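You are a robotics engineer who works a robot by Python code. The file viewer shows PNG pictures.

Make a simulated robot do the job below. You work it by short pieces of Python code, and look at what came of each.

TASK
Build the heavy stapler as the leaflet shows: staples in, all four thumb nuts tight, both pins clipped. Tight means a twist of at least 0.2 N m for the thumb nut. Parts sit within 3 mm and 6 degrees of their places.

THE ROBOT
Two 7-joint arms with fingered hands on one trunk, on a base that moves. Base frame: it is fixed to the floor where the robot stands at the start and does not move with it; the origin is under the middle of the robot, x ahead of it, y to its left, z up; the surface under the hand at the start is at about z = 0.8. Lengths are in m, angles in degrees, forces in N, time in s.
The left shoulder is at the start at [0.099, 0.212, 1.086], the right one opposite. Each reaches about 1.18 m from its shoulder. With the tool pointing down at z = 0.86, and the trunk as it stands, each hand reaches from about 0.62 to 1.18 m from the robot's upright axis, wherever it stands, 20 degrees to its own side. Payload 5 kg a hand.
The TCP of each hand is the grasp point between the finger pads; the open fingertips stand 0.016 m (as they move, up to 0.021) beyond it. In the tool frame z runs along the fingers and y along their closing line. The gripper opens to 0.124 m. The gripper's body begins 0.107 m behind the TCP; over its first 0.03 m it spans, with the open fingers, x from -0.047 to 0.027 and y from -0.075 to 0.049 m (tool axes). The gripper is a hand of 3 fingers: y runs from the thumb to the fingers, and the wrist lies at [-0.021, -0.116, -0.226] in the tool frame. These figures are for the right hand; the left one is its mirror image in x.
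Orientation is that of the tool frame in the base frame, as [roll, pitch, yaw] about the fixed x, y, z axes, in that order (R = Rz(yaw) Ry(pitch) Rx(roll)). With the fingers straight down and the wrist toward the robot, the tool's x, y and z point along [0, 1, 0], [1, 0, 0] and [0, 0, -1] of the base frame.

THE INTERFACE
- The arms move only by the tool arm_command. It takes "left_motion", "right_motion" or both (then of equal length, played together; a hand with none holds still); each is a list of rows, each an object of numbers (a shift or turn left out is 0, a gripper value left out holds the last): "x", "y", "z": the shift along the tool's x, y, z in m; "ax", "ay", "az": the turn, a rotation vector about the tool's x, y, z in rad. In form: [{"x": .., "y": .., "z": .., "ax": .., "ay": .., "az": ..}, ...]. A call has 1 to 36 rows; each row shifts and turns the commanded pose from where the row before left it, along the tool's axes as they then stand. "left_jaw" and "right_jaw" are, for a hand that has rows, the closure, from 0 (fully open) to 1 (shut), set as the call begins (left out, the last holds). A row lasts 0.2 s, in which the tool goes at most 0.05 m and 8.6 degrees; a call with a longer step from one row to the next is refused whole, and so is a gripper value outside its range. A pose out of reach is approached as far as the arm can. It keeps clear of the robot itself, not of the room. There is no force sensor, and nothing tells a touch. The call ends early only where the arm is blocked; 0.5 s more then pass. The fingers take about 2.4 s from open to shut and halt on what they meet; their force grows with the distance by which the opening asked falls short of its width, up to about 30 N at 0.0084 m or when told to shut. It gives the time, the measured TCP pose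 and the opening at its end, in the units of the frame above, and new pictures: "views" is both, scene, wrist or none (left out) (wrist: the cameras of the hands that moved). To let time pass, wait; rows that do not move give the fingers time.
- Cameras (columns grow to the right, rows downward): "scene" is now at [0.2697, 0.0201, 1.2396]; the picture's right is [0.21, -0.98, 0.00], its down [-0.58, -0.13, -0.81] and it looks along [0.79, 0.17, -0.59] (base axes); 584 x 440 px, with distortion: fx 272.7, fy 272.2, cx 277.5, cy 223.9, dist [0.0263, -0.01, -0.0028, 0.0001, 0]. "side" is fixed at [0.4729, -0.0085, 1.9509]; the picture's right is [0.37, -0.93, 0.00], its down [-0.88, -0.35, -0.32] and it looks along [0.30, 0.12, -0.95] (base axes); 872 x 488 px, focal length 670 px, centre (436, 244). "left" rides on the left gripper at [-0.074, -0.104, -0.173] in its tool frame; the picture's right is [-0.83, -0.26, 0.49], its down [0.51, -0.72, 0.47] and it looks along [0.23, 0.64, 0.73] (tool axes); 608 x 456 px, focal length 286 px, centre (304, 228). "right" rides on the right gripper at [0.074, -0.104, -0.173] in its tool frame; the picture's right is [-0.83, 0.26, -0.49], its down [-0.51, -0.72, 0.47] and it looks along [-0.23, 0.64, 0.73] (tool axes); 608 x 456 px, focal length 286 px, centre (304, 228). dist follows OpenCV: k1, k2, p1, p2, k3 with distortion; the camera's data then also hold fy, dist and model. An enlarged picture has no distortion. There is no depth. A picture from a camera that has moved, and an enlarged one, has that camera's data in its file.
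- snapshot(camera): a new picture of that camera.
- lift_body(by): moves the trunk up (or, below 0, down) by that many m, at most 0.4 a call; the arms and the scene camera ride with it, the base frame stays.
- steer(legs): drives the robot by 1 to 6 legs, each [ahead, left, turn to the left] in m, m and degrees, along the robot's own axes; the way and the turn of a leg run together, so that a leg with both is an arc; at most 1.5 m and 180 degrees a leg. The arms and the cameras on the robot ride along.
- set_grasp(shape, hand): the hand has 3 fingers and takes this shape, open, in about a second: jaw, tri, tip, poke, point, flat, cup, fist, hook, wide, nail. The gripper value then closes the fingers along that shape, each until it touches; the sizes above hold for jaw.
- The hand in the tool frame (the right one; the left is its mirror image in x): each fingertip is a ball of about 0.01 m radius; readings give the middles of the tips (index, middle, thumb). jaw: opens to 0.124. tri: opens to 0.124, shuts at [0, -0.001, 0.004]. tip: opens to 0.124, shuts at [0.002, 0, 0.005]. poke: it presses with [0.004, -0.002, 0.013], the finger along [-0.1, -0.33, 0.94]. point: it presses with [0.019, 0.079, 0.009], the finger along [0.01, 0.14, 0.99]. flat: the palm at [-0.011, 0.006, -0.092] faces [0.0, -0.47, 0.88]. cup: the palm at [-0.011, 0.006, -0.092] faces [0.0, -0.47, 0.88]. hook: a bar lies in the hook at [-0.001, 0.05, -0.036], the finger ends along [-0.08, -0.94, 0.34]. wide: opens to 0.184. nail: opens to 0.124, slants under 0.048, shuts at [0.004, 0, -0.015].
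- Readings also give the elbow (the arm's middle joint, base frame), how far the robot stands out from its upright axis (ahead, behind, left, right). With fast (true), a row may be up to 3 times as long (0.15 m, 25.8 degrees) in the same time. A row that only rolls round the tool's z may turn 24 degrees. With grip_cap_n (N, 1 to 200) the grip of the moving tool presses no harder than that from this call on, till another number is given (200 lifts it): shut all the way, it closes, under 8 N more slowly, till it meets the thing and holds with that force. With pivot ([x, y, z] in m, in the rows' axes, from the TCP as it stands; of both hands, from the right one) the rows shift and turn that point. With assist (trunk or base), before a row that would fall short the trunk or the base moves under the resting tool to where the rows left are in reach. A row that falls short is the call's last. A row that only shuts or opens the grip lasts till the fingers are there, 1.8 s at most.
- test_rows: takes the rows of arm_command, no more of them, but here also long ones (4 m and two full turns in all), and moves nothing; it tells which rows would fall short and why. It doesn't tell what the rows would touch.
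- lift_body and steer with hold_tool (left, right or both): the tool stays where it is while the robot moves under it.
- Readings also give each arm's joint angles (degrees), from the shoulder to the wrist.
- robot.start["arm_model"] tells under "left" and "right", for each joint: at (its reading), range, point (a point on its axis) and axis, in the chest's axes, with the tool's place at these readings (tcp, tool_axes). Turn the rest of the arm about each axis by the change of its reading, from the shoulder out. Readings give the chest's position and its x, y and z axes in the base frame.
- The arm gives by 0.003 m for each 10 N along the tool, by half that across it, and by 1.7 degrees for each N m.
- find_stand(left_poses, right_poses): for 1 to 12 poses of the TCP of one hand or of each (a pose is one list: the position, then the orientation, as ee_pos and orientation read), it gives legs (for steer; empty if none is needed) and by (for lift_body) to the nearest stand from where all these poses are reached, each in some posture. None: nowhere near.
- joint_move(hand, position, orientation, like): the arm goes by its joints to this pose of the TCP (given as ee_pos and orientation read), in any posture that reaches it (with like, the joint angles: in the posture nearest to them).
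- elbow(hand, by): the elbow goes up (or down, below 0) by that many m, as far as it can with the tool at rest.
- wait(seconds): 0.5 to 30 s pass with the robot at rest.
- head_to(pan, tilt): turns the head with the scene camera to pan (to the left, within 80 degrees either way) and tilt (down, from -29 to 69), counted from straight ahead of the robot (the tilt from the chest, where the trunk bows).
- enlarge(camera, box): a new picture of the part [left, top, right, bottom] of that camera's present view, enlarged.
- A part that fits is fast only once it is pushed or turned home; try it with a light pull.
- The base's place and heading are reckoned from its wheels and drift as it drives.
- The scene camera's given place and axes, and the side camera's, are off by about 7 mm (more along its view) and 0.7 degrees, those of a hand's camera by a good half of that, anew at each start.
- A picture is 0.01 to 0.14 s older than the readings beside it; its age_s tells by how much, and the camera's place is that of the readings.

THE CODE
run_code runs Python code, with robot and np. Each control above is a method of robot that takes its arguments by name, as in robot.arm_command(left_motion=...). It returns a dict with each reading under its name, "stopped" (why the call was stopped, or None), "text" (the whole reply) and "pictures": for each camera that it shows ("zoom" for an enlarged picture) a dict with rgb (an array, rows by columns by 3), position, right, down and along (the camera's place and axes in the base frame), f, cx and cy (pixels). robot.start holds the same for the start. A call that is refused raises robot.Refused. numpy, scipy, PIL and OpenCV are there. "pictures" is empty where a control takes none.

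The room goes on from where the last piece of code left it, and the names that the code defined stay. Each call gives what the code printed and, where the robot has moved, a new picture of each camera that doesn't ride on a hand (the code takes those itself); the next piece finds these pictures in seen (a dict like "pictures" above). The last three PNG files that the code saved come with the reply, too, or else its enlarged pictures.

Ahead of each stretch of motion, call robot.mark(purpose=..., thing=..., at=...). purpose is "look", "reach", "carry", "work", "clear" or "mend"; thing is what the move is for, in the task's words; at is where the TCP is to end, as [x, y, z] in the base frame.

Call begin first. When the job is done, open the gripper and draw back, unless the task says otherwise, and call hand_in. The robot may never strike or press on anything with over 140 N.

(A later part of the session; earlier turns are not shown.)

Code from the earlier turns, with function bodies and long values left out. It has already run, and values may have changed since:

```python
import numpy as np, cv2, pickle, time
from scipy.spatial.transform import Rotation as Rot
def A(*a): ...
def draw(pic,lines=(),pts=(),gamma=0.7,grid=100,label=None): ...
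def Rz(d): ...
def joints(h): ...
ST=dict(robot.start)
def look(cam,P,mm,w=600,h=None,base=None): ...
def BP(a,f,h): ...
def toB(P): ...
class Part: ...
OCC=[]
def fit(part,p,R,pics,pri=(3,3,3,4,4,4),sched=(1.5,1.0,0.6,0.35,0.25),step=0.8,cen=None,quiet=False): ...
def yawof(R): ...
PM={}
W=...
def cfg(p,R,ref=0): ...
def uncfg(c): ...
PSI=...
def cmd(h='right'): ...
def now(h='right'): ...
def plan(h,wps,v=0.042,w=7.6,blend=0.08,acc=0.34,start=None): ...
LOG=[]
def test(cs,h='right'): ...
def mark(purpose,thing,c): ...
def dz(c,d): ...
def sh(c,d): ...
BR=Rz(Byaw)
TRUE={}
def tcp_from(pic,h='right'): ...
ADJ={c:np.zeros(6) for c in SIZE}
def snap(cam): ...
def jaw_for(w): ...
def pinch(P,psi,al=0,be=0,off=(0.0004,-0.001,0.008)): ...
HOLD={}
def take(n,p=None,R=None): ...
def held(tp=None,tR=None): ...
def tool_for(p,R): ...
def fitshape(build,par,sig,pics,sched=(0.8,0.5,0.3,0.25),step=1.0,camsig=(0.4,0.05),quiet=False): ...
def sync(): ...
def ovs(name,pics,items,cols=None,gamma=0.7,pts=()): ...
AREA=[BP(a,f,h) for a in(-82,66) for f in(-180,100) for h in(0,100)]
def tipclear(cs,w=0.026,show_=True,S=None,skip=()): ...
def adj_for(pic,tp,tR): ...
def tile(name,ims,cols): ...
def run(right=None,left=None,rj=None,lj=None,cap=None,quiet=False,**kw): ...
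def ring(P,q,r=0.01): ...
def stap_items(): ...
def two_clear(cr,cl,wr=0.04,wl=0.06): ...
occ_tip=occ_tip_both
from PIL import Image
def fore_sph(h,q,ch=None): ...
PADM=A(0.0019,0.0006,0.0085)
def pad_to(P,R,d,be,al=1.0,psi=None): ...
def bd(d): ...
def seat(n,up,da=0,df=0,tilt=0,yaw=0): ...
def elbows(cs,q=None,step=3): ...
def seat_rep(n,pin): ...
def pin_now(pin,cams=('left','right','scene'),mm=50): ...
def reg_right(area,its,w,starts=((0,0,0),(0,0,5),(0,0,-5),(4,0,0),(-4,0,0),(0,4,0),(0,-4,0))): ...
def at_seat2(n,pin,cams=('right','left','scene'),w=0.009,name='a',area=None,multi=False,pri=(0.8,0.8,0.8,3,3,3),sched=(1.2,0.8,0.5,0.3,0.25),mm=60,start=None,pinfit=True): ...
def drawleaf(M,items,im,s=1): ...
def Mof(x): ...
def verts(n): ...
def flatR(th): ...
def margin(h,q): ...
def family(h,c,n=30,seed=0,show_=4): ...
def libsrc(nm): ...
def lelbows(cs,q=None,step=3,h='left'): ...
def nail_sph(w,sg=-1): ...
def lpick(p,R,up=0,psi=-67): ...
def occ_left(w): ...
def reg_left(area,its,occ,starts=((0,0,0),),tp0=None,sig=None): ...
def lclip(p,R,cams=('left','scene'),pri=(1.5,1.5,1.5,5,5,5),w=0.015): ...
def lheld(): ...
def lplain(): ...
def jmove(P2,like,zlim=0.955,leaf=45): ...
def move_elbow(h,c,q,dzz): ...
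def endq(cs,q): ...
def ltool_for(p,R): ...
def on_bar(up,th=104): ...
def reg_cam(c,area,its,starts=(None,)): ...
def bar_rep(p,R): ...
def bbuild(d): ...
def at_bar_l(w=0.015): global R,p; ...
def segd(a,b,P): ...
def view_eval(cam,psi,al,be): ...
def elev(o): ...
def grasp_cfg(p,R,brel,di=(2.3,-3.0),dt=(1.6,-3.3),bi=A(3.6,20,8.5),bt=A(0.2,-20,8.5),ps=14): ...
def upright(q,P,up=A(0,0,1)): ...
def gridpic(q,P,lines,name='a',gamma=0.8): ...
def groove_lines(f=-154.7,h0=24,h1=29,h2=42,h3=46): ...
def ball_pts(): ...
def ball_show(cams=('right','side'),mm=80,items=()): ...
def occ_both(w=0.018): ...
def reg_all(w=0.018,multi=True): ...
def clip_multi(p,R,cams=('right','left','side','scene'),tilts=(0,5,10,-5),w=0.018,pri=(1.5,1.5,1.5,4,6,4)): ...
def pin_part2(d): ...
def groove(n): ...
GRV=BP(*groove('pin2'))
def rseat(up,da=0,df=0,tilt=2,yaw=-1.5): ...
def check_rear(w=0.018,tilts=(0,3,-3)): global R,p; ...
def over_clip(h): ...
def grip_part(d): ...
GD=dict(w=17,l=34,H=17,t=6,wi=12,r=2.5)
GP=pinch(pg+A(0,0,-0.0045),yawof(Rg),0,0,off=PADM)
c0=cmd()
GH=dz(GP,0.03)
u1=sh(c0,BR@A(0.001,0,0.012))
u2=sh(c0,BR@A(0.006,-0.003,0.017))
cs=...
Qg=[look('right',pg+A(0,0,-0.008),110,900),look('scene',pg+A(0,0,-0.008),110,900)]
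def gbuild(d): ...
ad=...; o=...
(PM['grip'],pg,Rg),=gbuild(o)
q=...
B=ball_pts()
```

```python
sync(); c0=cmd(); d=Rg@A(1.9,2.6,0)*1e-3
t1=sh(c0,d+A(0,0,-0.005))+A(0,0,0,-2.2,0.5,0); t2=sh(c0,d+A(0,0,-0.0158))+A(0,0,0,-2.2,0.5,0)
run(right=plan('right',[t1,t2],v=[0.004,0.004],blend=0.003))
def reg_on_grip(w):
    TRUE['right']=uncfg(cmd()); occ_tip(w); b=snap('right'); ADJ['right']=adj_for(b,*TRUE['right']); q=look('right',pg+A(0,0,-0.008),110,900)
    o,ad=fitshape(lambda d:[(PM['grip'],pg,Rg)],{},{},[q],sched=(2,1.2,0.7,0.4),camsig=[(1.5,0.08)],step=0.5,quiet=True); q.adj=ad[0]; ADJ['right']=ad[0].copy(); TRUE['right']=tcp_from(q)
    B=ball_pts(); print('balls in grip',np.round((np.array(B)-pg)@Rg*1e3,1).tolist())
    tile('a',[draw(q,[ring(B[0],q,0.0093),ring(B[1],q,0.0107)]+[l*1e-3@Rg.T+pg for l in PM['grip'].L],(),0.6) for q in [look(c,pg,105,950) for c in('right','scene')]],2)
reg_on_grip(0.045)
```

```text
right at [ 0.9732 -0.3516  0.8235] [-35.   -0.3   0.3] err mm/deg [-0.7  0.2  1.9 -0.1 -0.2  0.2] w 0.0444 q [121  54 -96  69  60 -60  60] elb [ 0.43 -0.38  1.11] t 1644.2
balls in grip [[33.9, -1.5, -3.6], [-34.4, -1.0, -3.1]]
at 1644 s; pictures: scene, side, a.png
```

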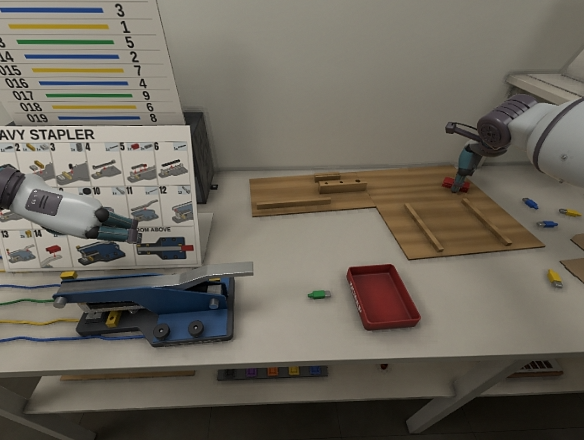

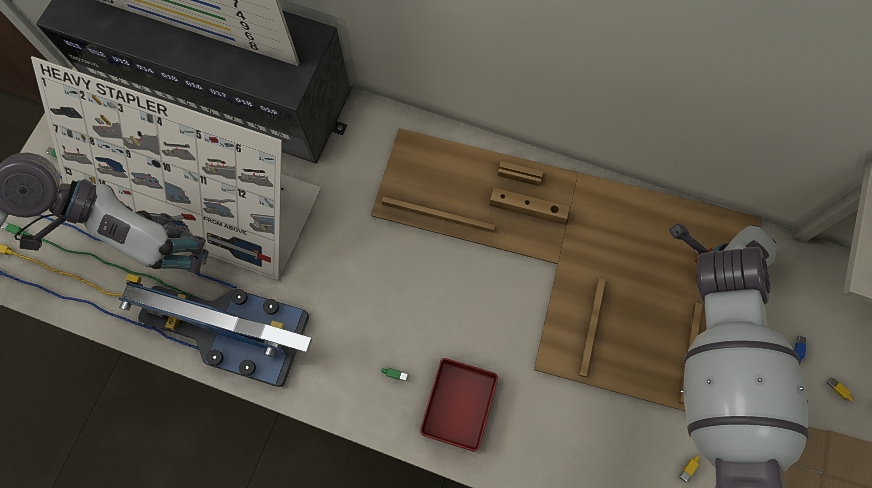

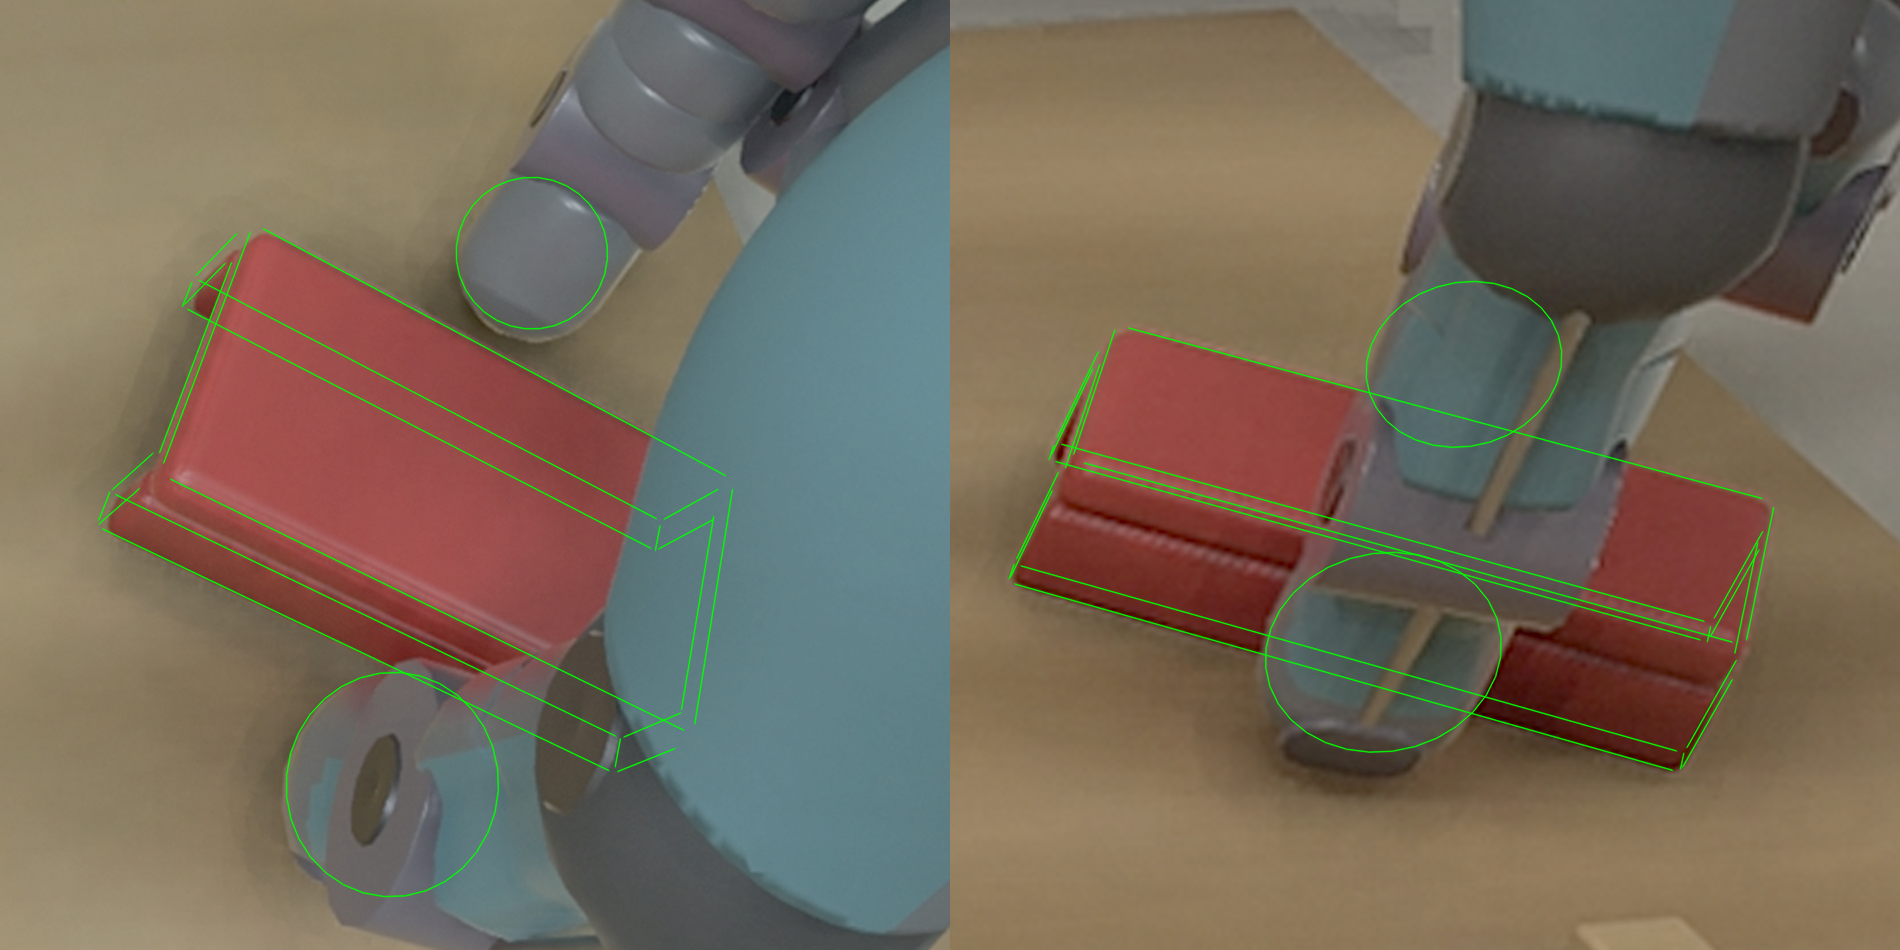

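```python
t1=sh(cmd(),Rg@A(0,0.7,-1.0)*1e-3); run(right=[t1,t1,t1,t1],rj=1.0,cap=7); print(ST['right_fingertips'])
PSI['right']=5; GS=(BP(0,-195.7,106.7+7.3),BR)
mark('carry','red grip',pinch(BP(0,-195.6,109),3,0,0,off=PADM)); PSI['right']=-35
run(right=[dz(t1,0.003),dz(t1,0.009),dz(t1,0.016),dz(t1,0.02)]); print(ST['right_fingertips'])
tp0,tR0=TRUE['right']; TRUE['right']=(tp0+Rg@A(0,0.7,-1.0)*1e-3+A(0,0,0.02),tR0); b=snap('right'); ADJ['right']=adj_for(b,*TRUE['right']); occ_tip(0.034)
p,R=fit(PM['grip'],pg+A(0,0,0.02),Rg,[look(c,pg+A(0,0,0.012),110,900) for c in('right','scene')],pri=(1.5,1.5,1.5,3,3,3),sched=(1.5,1,0.6,0.35),step=0.5); take('grip',p,R); tp,tR=TRUE['right']
print('pads in grip',np.round((tp+tR@PADM-p)@R*1e3,1),'tilt',np.round(np.degrees(R[2,:2]),1),yawof(R))
ovs('a',[look(c,p+A(0,0,-0.008),105,950,700) for c in('right','scene')],[(PM['grip'],p,R)],cols=2,gamma=0.6)
```

```text
right at [ 0.9724 -0.3507  0.8229] [-35.   -0.2   0.3] err mm/deg [-1.9  0.5  2.3 -0.1 -0.1  0.2] w 0.0294 q [121  54 -96  69  60 -60  61] elb [ 0.43 -0.38  1.11] t 1645.5
[[0.0023, 0.023, 0.0047], [-0.0113, -0.005, -0.0611], [-0.0003, -0.0276, 0.0032]]
right at [ 0.9729 -0.3503  0.8422] [-35.   -0.2   0.3] err mm/deg [-1.5  0.8  1.6 -0.1 -0.1  0.2] w 0.0282 q [122  54 -95  69  60 -61  60] elb [ 0.43 -0.38  1.12] t 1646.7
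[[0.0023, 0.023, 0.0047], [-0.0121, -0.0042, -0.071], [-0.0003, -0.0276, 0.0032]]
  fit d(mm,deg) [-0.58  0.49 -0.83 -0.05 -0.21  0.89] n 905 inl 0.75 sd [0.07 0.06 0.07 0.13 0.13 0.15]
pads in grip [ 0.4 -0.1 -3.4] tilt [0.2 0.1] -31.94520142835777
at 1647 s; pictures: scene, side, a.png
```

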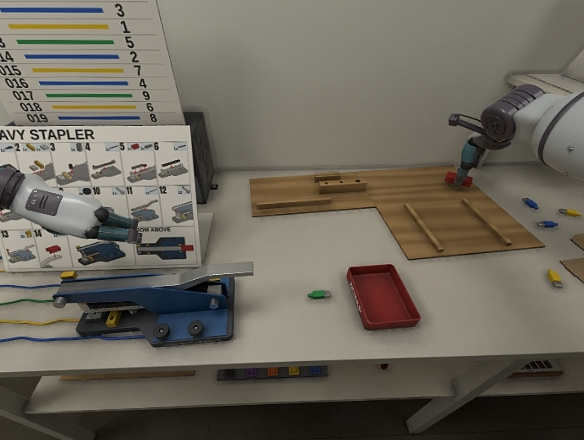

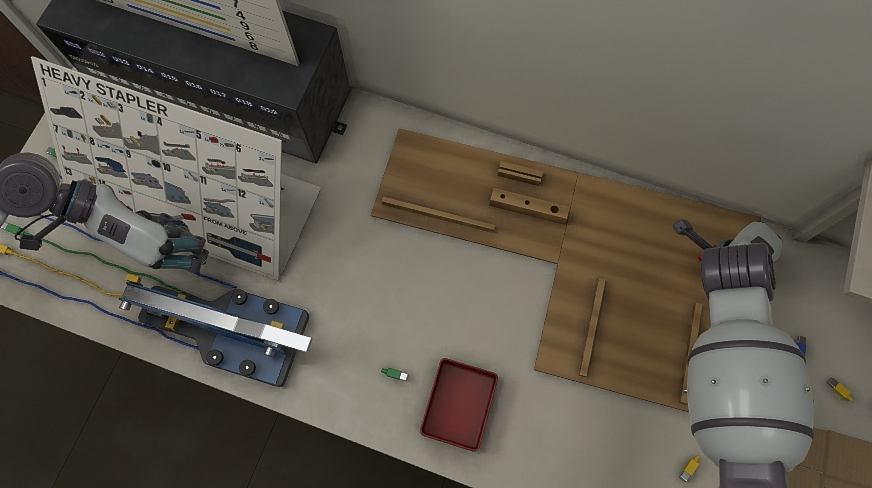

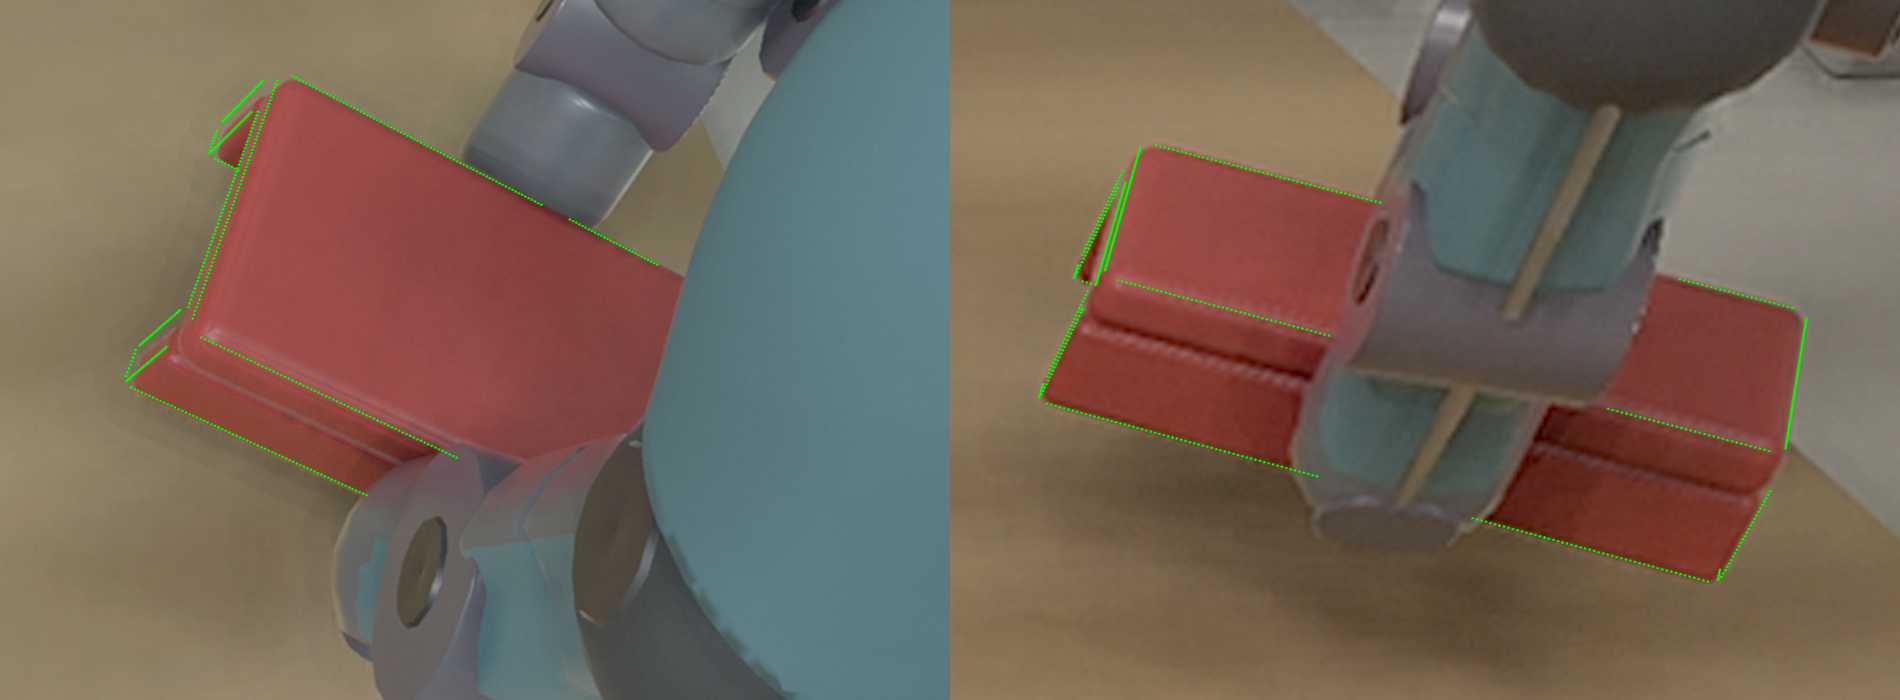

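```python
PSI['right']=3
def gseat(up,da=0,df=0): return BP(-0.1+da,-195.8+df,106.8+7.0+up),BR
hv=tool_for(*gseat(26)); PSI['right']=-35; c0=cmd(); print(np.round(hv,4))
cs=plan('right',[sh(c0,A(-0.015,0.015,0.05)),A(0.76,-0.03,0.97,-15,0,0),sh(hv,BR@A(0.02,-0.06,0.025)),hv],v=[0.025,0.042,0.04,0.018],blend=[0.04,0.1,0.05])
elbows(cs,step=5); bb=tipclear(cs,0.03,show_=False); tc=two_clear(cs,[cmd('left')],0.03,0.032); print({k:v for k,v in bb.items() if v[0]<45},tc); r=test(cs+[dz(hv,-0.026)])
assert 'every row' in r['text'] and tc[0]>0.04
try: run(right=cs,cap=5)
except RuntimeError as e: print(e)
print(ST['right_fingertips'])
its=stap_items()+[(PM['pin'],*W['pin1']),(PM['clip'],*W['clip2']),(PM['pin'],*W['pin2']),(PM['clip'],*W['clip1'])]
def occ_both(w=0.03):
    occ_tip(w); p_,R_=TRUE['left']
    for t,r_,n in nail_sph(0.032):
        if n!='camera': OCC.append((p_+R_@t,r_*1.05))
    if HOLD.get('n')=='grip' and GOCC[0]:
        gp,gR=held(); OCC.extend([(gp+gR@A(0,y,-0.008),0.021) for y in(-0.022,-0.008,0.008,0.022)])
GOCC=[1]
def check_grip(multi=False,w=0.03,start=None):
    global p,R
    GOCC[0]=1; TRUE['right']=uncfg(cmd()); reg_all(w,multi=multi); reg_cam('scene',AREA,its,starts=(None,(0,0,0))); GOCC[0]=0; occ_both(w)
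    p,R=start or held(); p,R=fit(PM['grip'],p,R,[look(c,p+A(0,0,-0.008),105,900) for c in('right','left','scene','side')],pri=(1.5,1.5,1.5,3,3,3),sched=(1.5,1,0.6,0.35),step=0.5); W['grip']=(p,R); take('grip',p,R); tp,tR=TRUE['right']
    print('   pads in grip',np.round((tp+tR@PADM-p)@R*1e3,1),'| grip - seat',np.round(toB(p)-toB(gseat(0)[0]),2),'rot',np.round(np.degrees(Rot.from_matrix(BR.T@R).as_rotvec()),1))
    ovs('a',[look(c,p+A(0,0,-0.015),mm,950,560) for c,mm in(('right',120),('left',80),('scene',120),('side',120))],[(PM['grip'],p,R),(PM['lever'],*W['lever'])],cols=2,gamma=0.6)
check_grip(True)
```

```text
[ 0.5727  0.2678  0.9558  1.9892 -0.2462  0.0433]
0 [ 0.97 -0.35  0.85] elb [ 0.43 -0.38  1.12] [122  54 -95  70  60 -62  60] {'table': 0.215, 'tray': 0.293, 'leaflet': 0.621, 'lever': 0.526}
5 [ 0.9  -0.24  0.91] elb [ 0.39 -0.41  1.15] [128  60 -94  92  59 -72  67] {'table': 0.27, 'tray': 0.293, 'leaflet': 0.537, 'lever': 0.481}
10 [ 0.79 -0.08  0.96] elb [ 0.4  -0.41  1.17] [131  59 -93 115  60 -82  76] {'table': 0.302, 'tray': 0.279, 'leaflet': 0.425, 'lever': 0.364}
15 [0.68 0.08 0.98] elb [ 0.46 -0.35  1.19] [133  49 -91 130  62 -89  87] {'table': 0.314, 'tray': 0.283, 'leaflet': 0.366, 'lever': 0.279}
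20 [0.6  0.22 0.98] elb [ 0.54 -0.25  1.21] [134  33 -89 135  65 -95  99] {'table': 0.33, 'tray': 0.29, 'leaflet': 0.359, 'lever': 0.251}
24 [0.57 0.27 0.96] elb [ 0.57 -0.19  1.2 ] [133  25 -90 134  63 -97 105] {'table': 0.316, 'tray': 0.278, 'leaflet': 0.349, 'lever': 0.225}
{'handle': (22.2, 'ix tip', 24), 'table': (33.1, 'ix tip', 0)} (0.161, 'ix dip', 'ix pip', 24)
26 rows: every row is in reach
right fingertips at the last pose, as now bent (base frame): [[0.591, 0.272, 0.932], [0.564, 0.257, 1.008], [0.541, 0.268, 0.934]]
right at [0.5714 0.269  0.9583] [ 2.1 -0.2  0.3] err mm/deg [-1.3  1.1  2.6  0.1 -0.   0.3] w 0.0262 q [134  25 -90 134  64 -97 106] elb [ 0.57 -0.19  1.21] t 1652.8
[[0.0025, 0.023, 0.0062], [-0.0123, -0.0031, -0.0699], [-0.0005, -0.0269, 0.0041]]
   left (np.float32(1329.7599), np.int64(2342)) true-cmd [-4.3  3.1 -2.3  0.2 -0.1  0.1]
   right (np.float32(1146.5503), np.int64(2142)) true-cmd [-1.4  0.7  3.2  0.3 -0.4  0.4]
   scene (np.float32(1594.9331), np.int64(2229)) [ 1.8  -2.9  -0.39 -0.23 -0.14 -0.06]
  fit d(mm,deg) [-0.68  0.06  1.78 -1.54  2.18 -1.01] n 1822 inl 0.51 sd [0.04 0.04 0.05 0.09 0.15 0.05]
   pads in grip [ 1.3 -0.1 -5.1] | grip - seat [-2.05  0.97 31.03] rot [-0.9  2.7 -0.7]
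at 1653 s; pictures: scene, side, a.png
```

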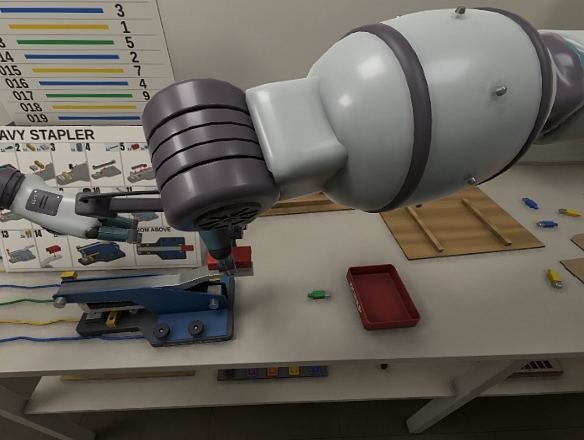

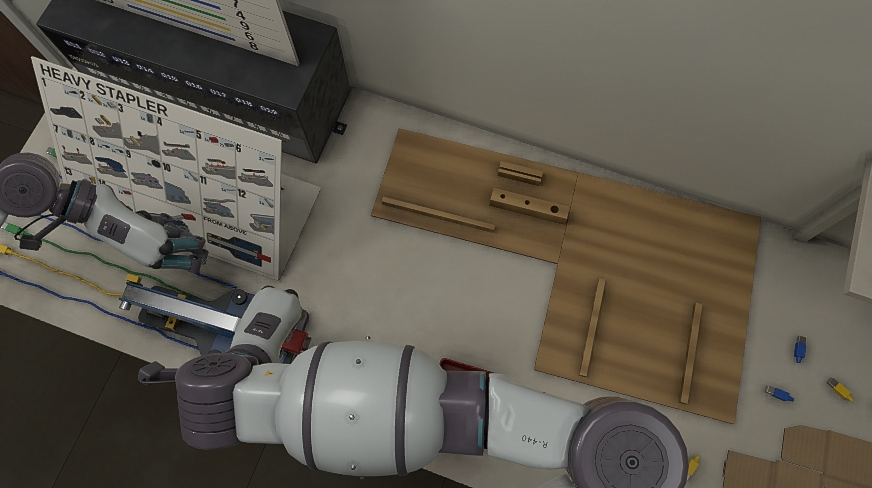

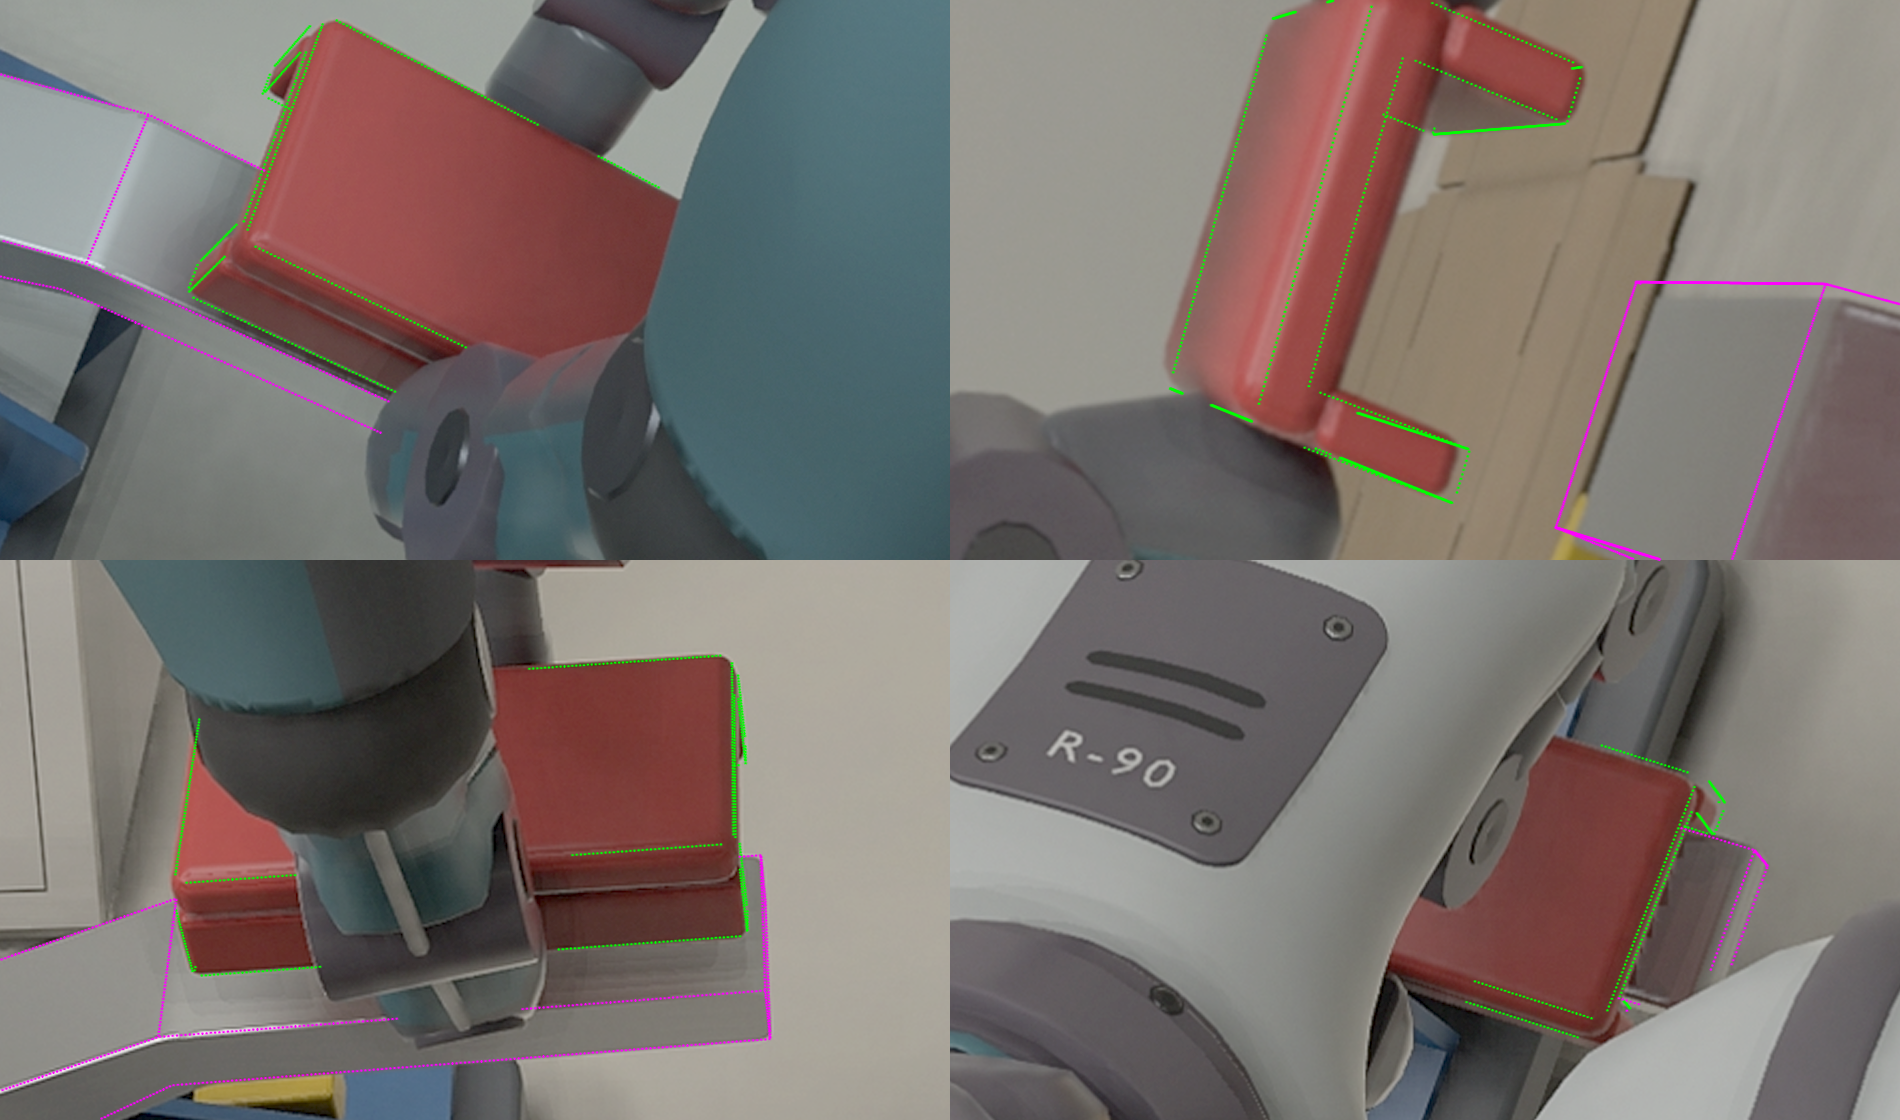

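```python
def handle_part(hw=11.5):
    seg=lambda a,b:np.array([a,b],float); L=[seg((s*hw,0,z),(s*hw,76,z)) for s in(-1,1) for z in(0,-10)]+[seg((-hw,0,0),(hw,0,0)),seg((-hw,0,-10),(hw,0,-10)),seg((-hw,77.5,0),(hw,77.5,0))]+[seg((s*hw,0,0),(s*hw,0,-10)) for s in(-1,1)]
    return Part(L,[(-hw,hw,0,77.5,-10,0)])
def grip_part(d):
    w,l,H,t,wi=d['w'],d['l'],d['H'],d['t'],d['wi']; k=0.6; seg=lambda a,b:np.array([a,b],float); L=[]
    for s in(-1,1):
        L+=[seg((s*(w-k),-l+3,-k),(s*(w-k),l-3,-k)),seg((-w+3,s*(l-k),-k),(w-3,s*(l-k),-k)),seg((s*(w-0.2),-l+1,-H+0.2),(s*(w-0.2),l-1,-H+0.2))]
        for e in(-1,1): L+=[seg((s*(w-0.1),e*(l-0.4),-t-1),(s*(w-0.1),e*(l-0.4),-H+1)),seg((s*(wi+0.1),e*(l-0.4),-t-1),(s*(wi+0.1),e*(l-0.4),-H+1)),seg((s*(wi+0.8),e*(l-0.3),-H+0.1),(s*(w-0.8),e*(l-0.3),-H+0.1))]
        L+=[seg((-wi+1,s*(l-1.2),-t+0.2),(wi-1,s*(l-1.2),-t+0.2)),seg((s*(wi+0.2),-l+1,-H+0.2),(s*(wi+0.2),l-1,-H+0.2))]
    return Part(L,[(-w+k+0.3,w-k-0.3,-l+k+0.7,l-k-0.7,-t+0.5,-k-0.3),(wi+0.5,w-0.5,-l+0.7,l-0.7,-H+0.5,-k-0.5),(-w+0.5,-wi-0.5,-l+0.7,l-0.7,-H+0.5,-k-0.5)])
def gh_fit(p,R,hp,hR,shape=False,cams=('right','left','scene','side'),sig=1.0):
    occ_both(0.03); OCC[:]=[(c,r*1.05) for c,r in OCC]; F,Fr=fore_sph('right',joints('right')); OCC.extend(zip(F,Fr))
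    Q=[look(c,(p+hp+hR@A(0,0.034,0))/2,125,1100) for c in cams]; rv=lambda d,k:Rot.from_rotvec(np.radians([d[k+x] for x in 'XYZ'])).as_matrix(); tv=lambda d,k:A(*[d[k+x] for x in 'xyz'])*1e-3
    def build(d):
        hR2=hR@rv(d,'h'); hp2=hp+hR@(tv(d,'h')+A(0,0.04,0))-hR2@A(0,0.04,0)
        return [(grip_part({k:d[k] for k in('w','l','H','t','wi')}),p+R@tv(d,'g'),R@rv(d,'g')),(handle_part(d['hw']),hp2,hR2)]
    par={k+x:0. for k in 'gh' for x in 'xyzXYZ'}; sg={k:sig*(1. if k[1].islower() else 1.5) for k in par}; sg.update(hZ=0.3,hY=0.6,hX=0.5); par.update({k:GD[k] for k in('w','l','H','t','wi')},hw=HW[0])
    if shape: sg.update(w=0.4,l=0.5,H=0.7,t=1,wi=0.5,hw=0.3)
    o,ad=fitshape(build,par,sg,Q,sched=(1.5,1.0,0.6,0.35,0.25),step=0.5,camsig=[(0.3,0.03)]*len(Q),quiet=not shape)
    for q,a_ in zip(Q,ad): q.adj=a_
    if shape: GD.update({k:float(o[k]) for k in('w','l','H','t','wi')}); HW[0]=float(o['hw'])
    (gp_,p,R),(hp_,hp,hR)=build(o); PM['grip']=gp_; PM['handle']=hp_; W['grip']=(p,R); W['handle']=(hp,hR); take('grip',p,R)
    e=(p-hp)@hR*1e3-A(0,GD['l'],GD['t']); print('   grip - place on handle',np.round(e,2),'rot',np.round(np.degrees(Rot.from_matrix(hR.T@R).as_rotvec()),1),'| handle end',np.round(toB(hp),1),np.round(np.degrees(Rot.from_matrix(BR.T@hR).as_rotvec()),1))
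    ovs('a',[q.around(p+A(0,0,-0.012),mm,950,620) for q,mm in zip(Q,(120,85,120,120))],[(gp_,p,R),(hp_,hp,hR)],cols=2,gamma=0.6); return p,R,hp,hR
HW=[11.5]; GD.update(t=7,H=17,wi=12.2)
p,R,hp,hR=gh_fit(p,R,BP(0,-229.9,106),BR,shape=True)
```

```text
n 2829 inl 0.77 {'gx': '-0.47~0.21', 'gy': '0.05~0.22', 'gz': '0.17~0.25', 'gX': '0.20~0.09', 'gY': '-0.90~0.18', 'gZ': '-0.18~0.07', 'hx': '0.54~0.21', 'hy': '0.06~0.23', 'hz': '-0.55~0.27', 'hX': '-0.07~0.08', 'hY': '0.44~0.25', 'hZ': '0.20~0.06', 'w': '17.02~0.03', 'l': '34.34~0.05', 'H': '16.81~0.09', 't': '7.18~0.12', 'wi': '11.79~0.05', 'hw': '11.47~0.03'}
  cams [[0.13, -0.0, -0.09, -0.0, 0.0, -0.0], [0.07, 0.0, 0.1, -0.0, 0.01, 0.01], [-0.11, 0.07, -0.07, -0.01, -0.01, -0.0], [-0.0, -0.11, 0.02, 0.02, -0.0, 0.0]]
   grip - place on handle [-3.46  0.69 32.37] rot [-0.6  1.3 -1.1] | handle end [   0.7 -229.8  105.5] [-0.1  0.4  0.2]
at 1653 s; pictures: a.png
```

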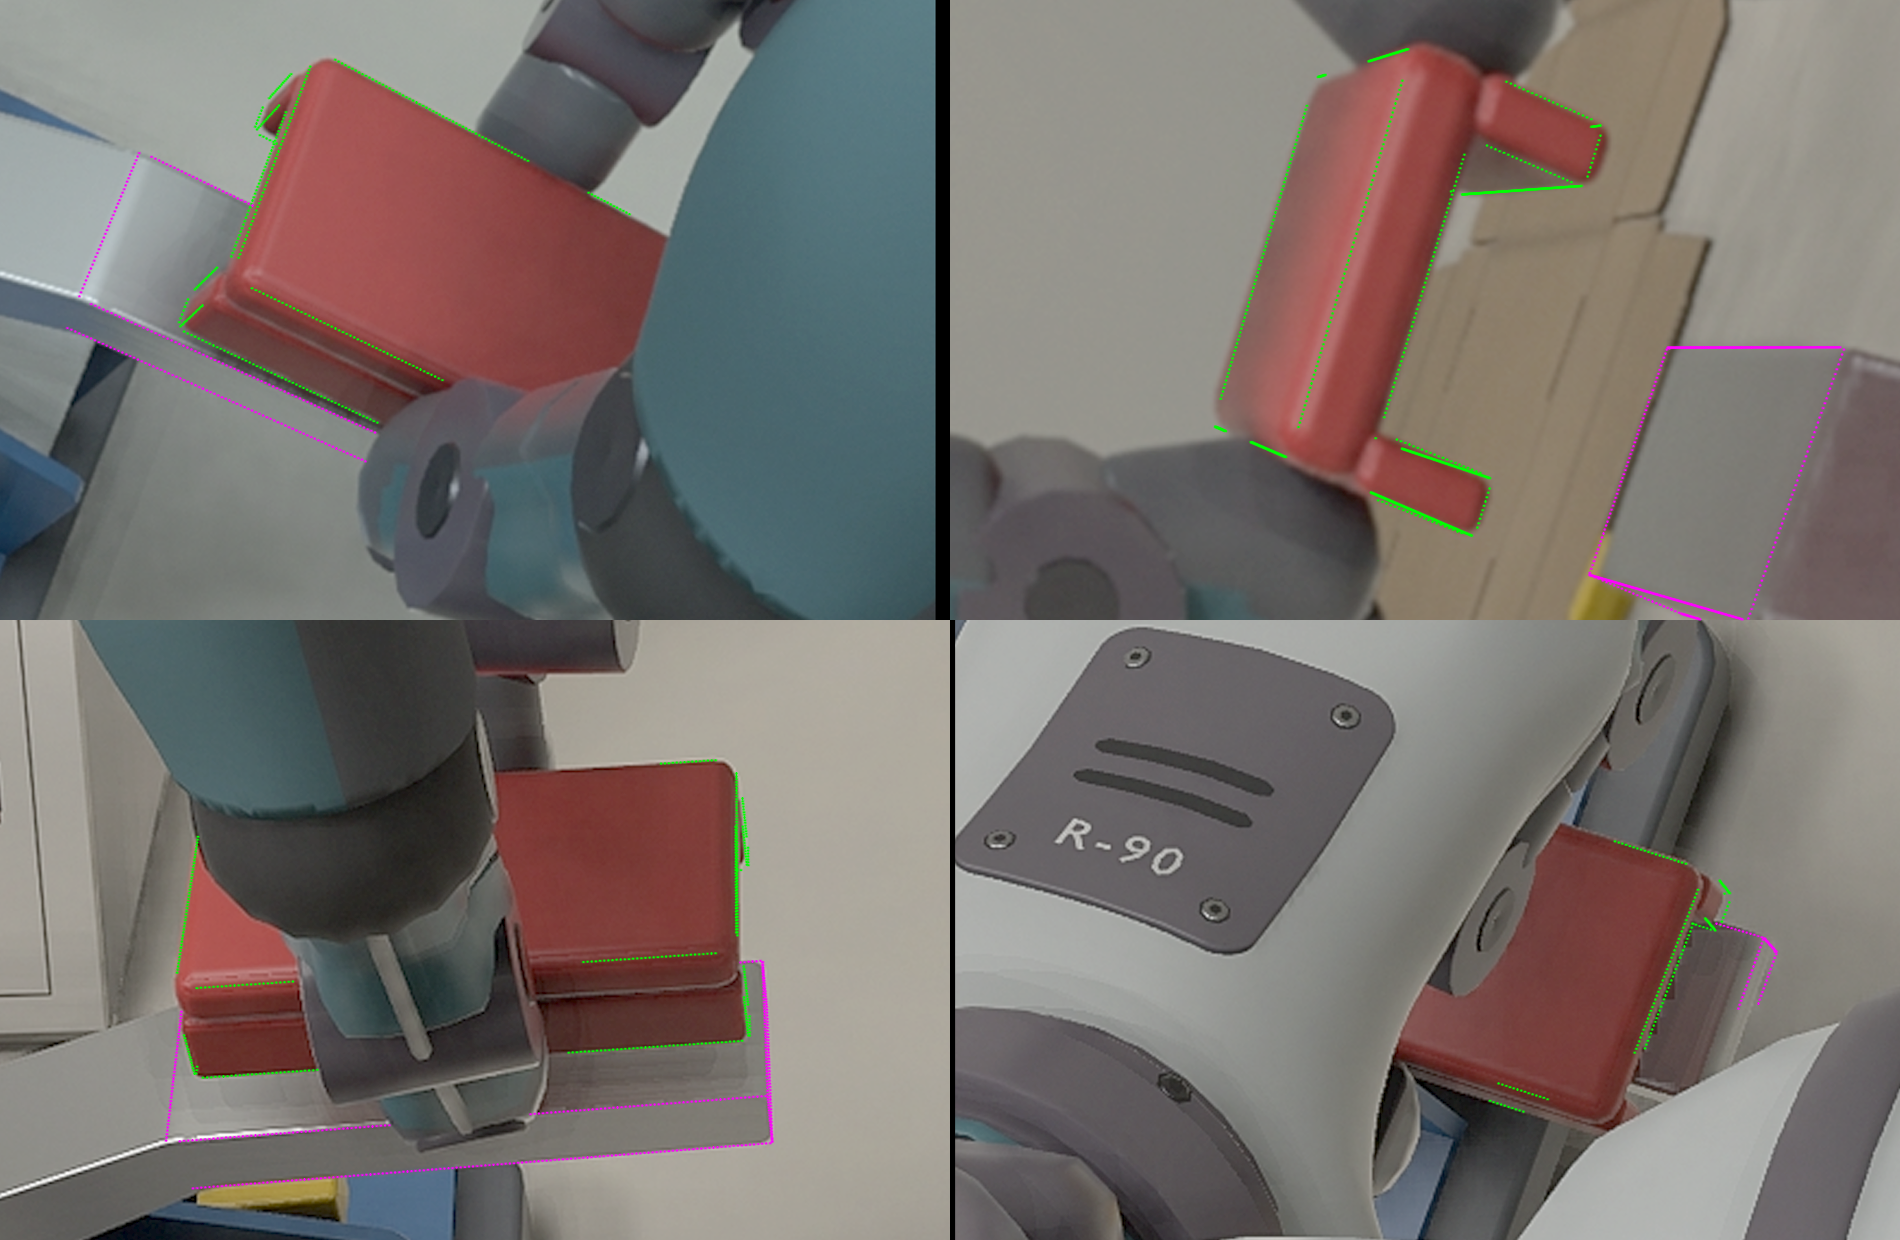

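```python
sync(); PSI['right']=3
def gseat(up,da=0,df=0): return hp+hR@A(da,GD['l']+df,GD['t']+up)*1e-3,hR
cs=plan('right',[tool_for(*gseat(22)),tool_for(*gseat(12))],v=[0.006,0.004],w=1.5,blend=0.003); print(len(cs)); run(right=cs)
def check_gh(w=0.03):
    global p,R,hp,hR
    GOCC[0]=1; TRUE['right']=uncfg(cmd()); reg_all(w,multi=False); reg_cam('scene',AREA,its); GOCC[0]=0
    p,R,hp,hR=gh_fit(*held(),hp,hR); tp,tR=TRUE['right']; print('   pads in grip',np.round((tp+tR@PADM-p)@R*1e3,1))
check_gh()
```

```text
5
right at [0.5738 0.2692 0.9382] [2.9 1.3 0.9] err mm/deg [-0.8  1.1 -0.4 -0.5  0.7 -0.2] w 0.0262 q [133  26 -93 136  59 -95 107] elb [ 0.56 -0.19  1.2 ] t 1654.3
   left (np.float32(1312.0934), np.int64(2233)) true-cmd [-4.   3.1 -2.5  0.2 -0.1  0.1]
   right (np.float32(1112.7227), np.int64(2069)) true-cmd [-0.2  0.6  0.5 -0.3  0.3  0.2]
   scene (np.float32(1586.707), np.int64(2129)) [ 2.36 -3.41  0.31 -0.31 -0.21 -0.04]
   grip - place on handle [ 0.24  0.49 12.45] rot [-0.2  0.9 -0.7] | handle end [   0.8 -229.7  105.5] [-0.5 -0.   0.2]
   pads in grip [ 1.4 -0.1 -5. ]
at 1654 s; pictures: scene, side, a.png
```

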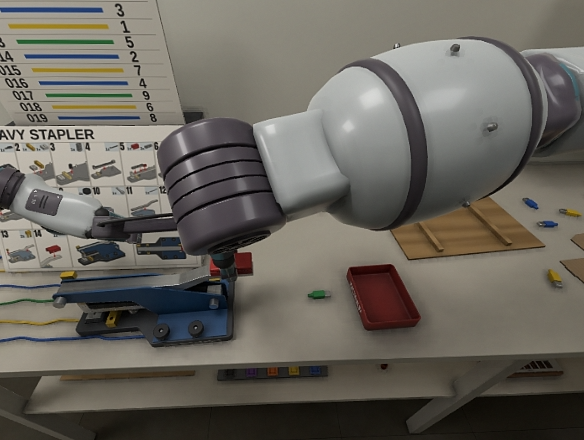

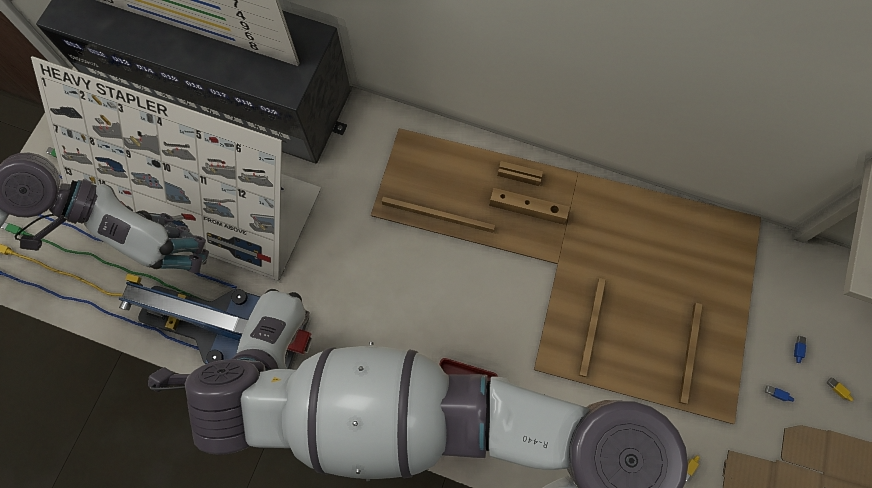

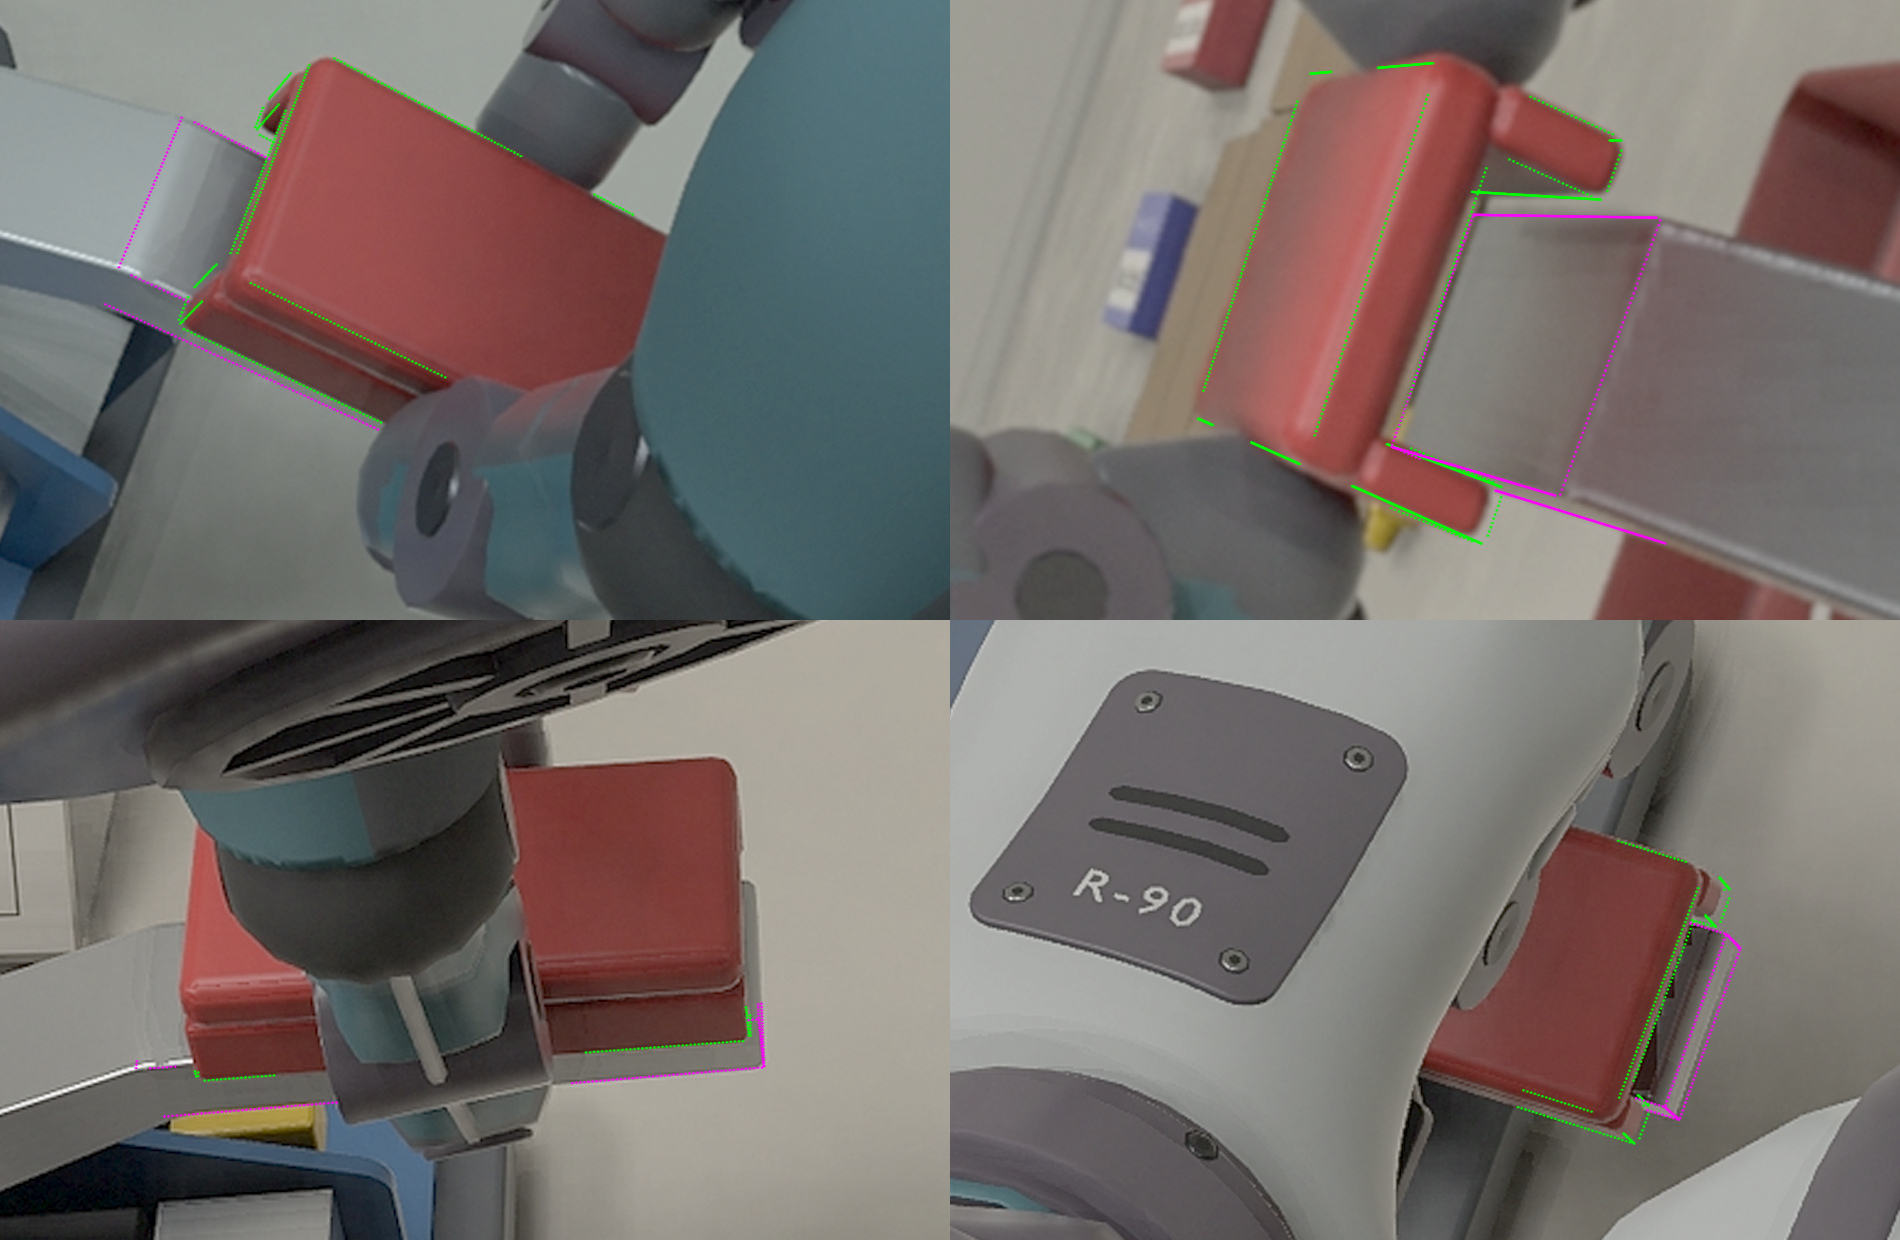

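```python
c0=cmd(); dd=A(0,0,0,0.5,0,0); t1=sh(c0,BR@A(-0.1,-0.4,-1.5)*1e-3)+dd; t2=sh(c0,BR@A(-0.1,-0.4,-6.5)*1e-3)+dd
mark('work','red grip',dz(t2,-0.006)); run(right=plan('right',[t1,t2],v=0.002,blend=0.001)); check_gh()
```

```text
right at [0.5747 0.2691 0.9338] [3.4 1.3 0.9] err mm/deg [ 0.2  1.4  1.7 -0.5  0.7 -0.2] w 0.0270 q [132  26 -93 136  59 -94 106] elb [ 0.56 -0.19  1.2 ] t 1655.3
   left (np.float32(1370.3301), np.int64(2224)) true-cmd [-4.5  3.3 -2.1  0.2 -0.   0.1]
   right (np.float32(1095.3763), np.int64(2056)) true-cmd [ 0.5  0.8  2.6 -0.3  0.2  0.1]
   scene (np.float32(1474.3069), np.int64(2091)) [ 2.47 -3.68  0.59 -0.34 -0.24 -0.07]
   grip - place on handle [ 1.49 -1.04  9.82] rot [0.1 2.5 0.3] | handle end [   0.5 -229.2  104.8] [-0.2 -0.2  0.3]
   pads in grip [ 1.3  0.6 -6.2]
at 1655 s; pictures: scene, side, a.png
```

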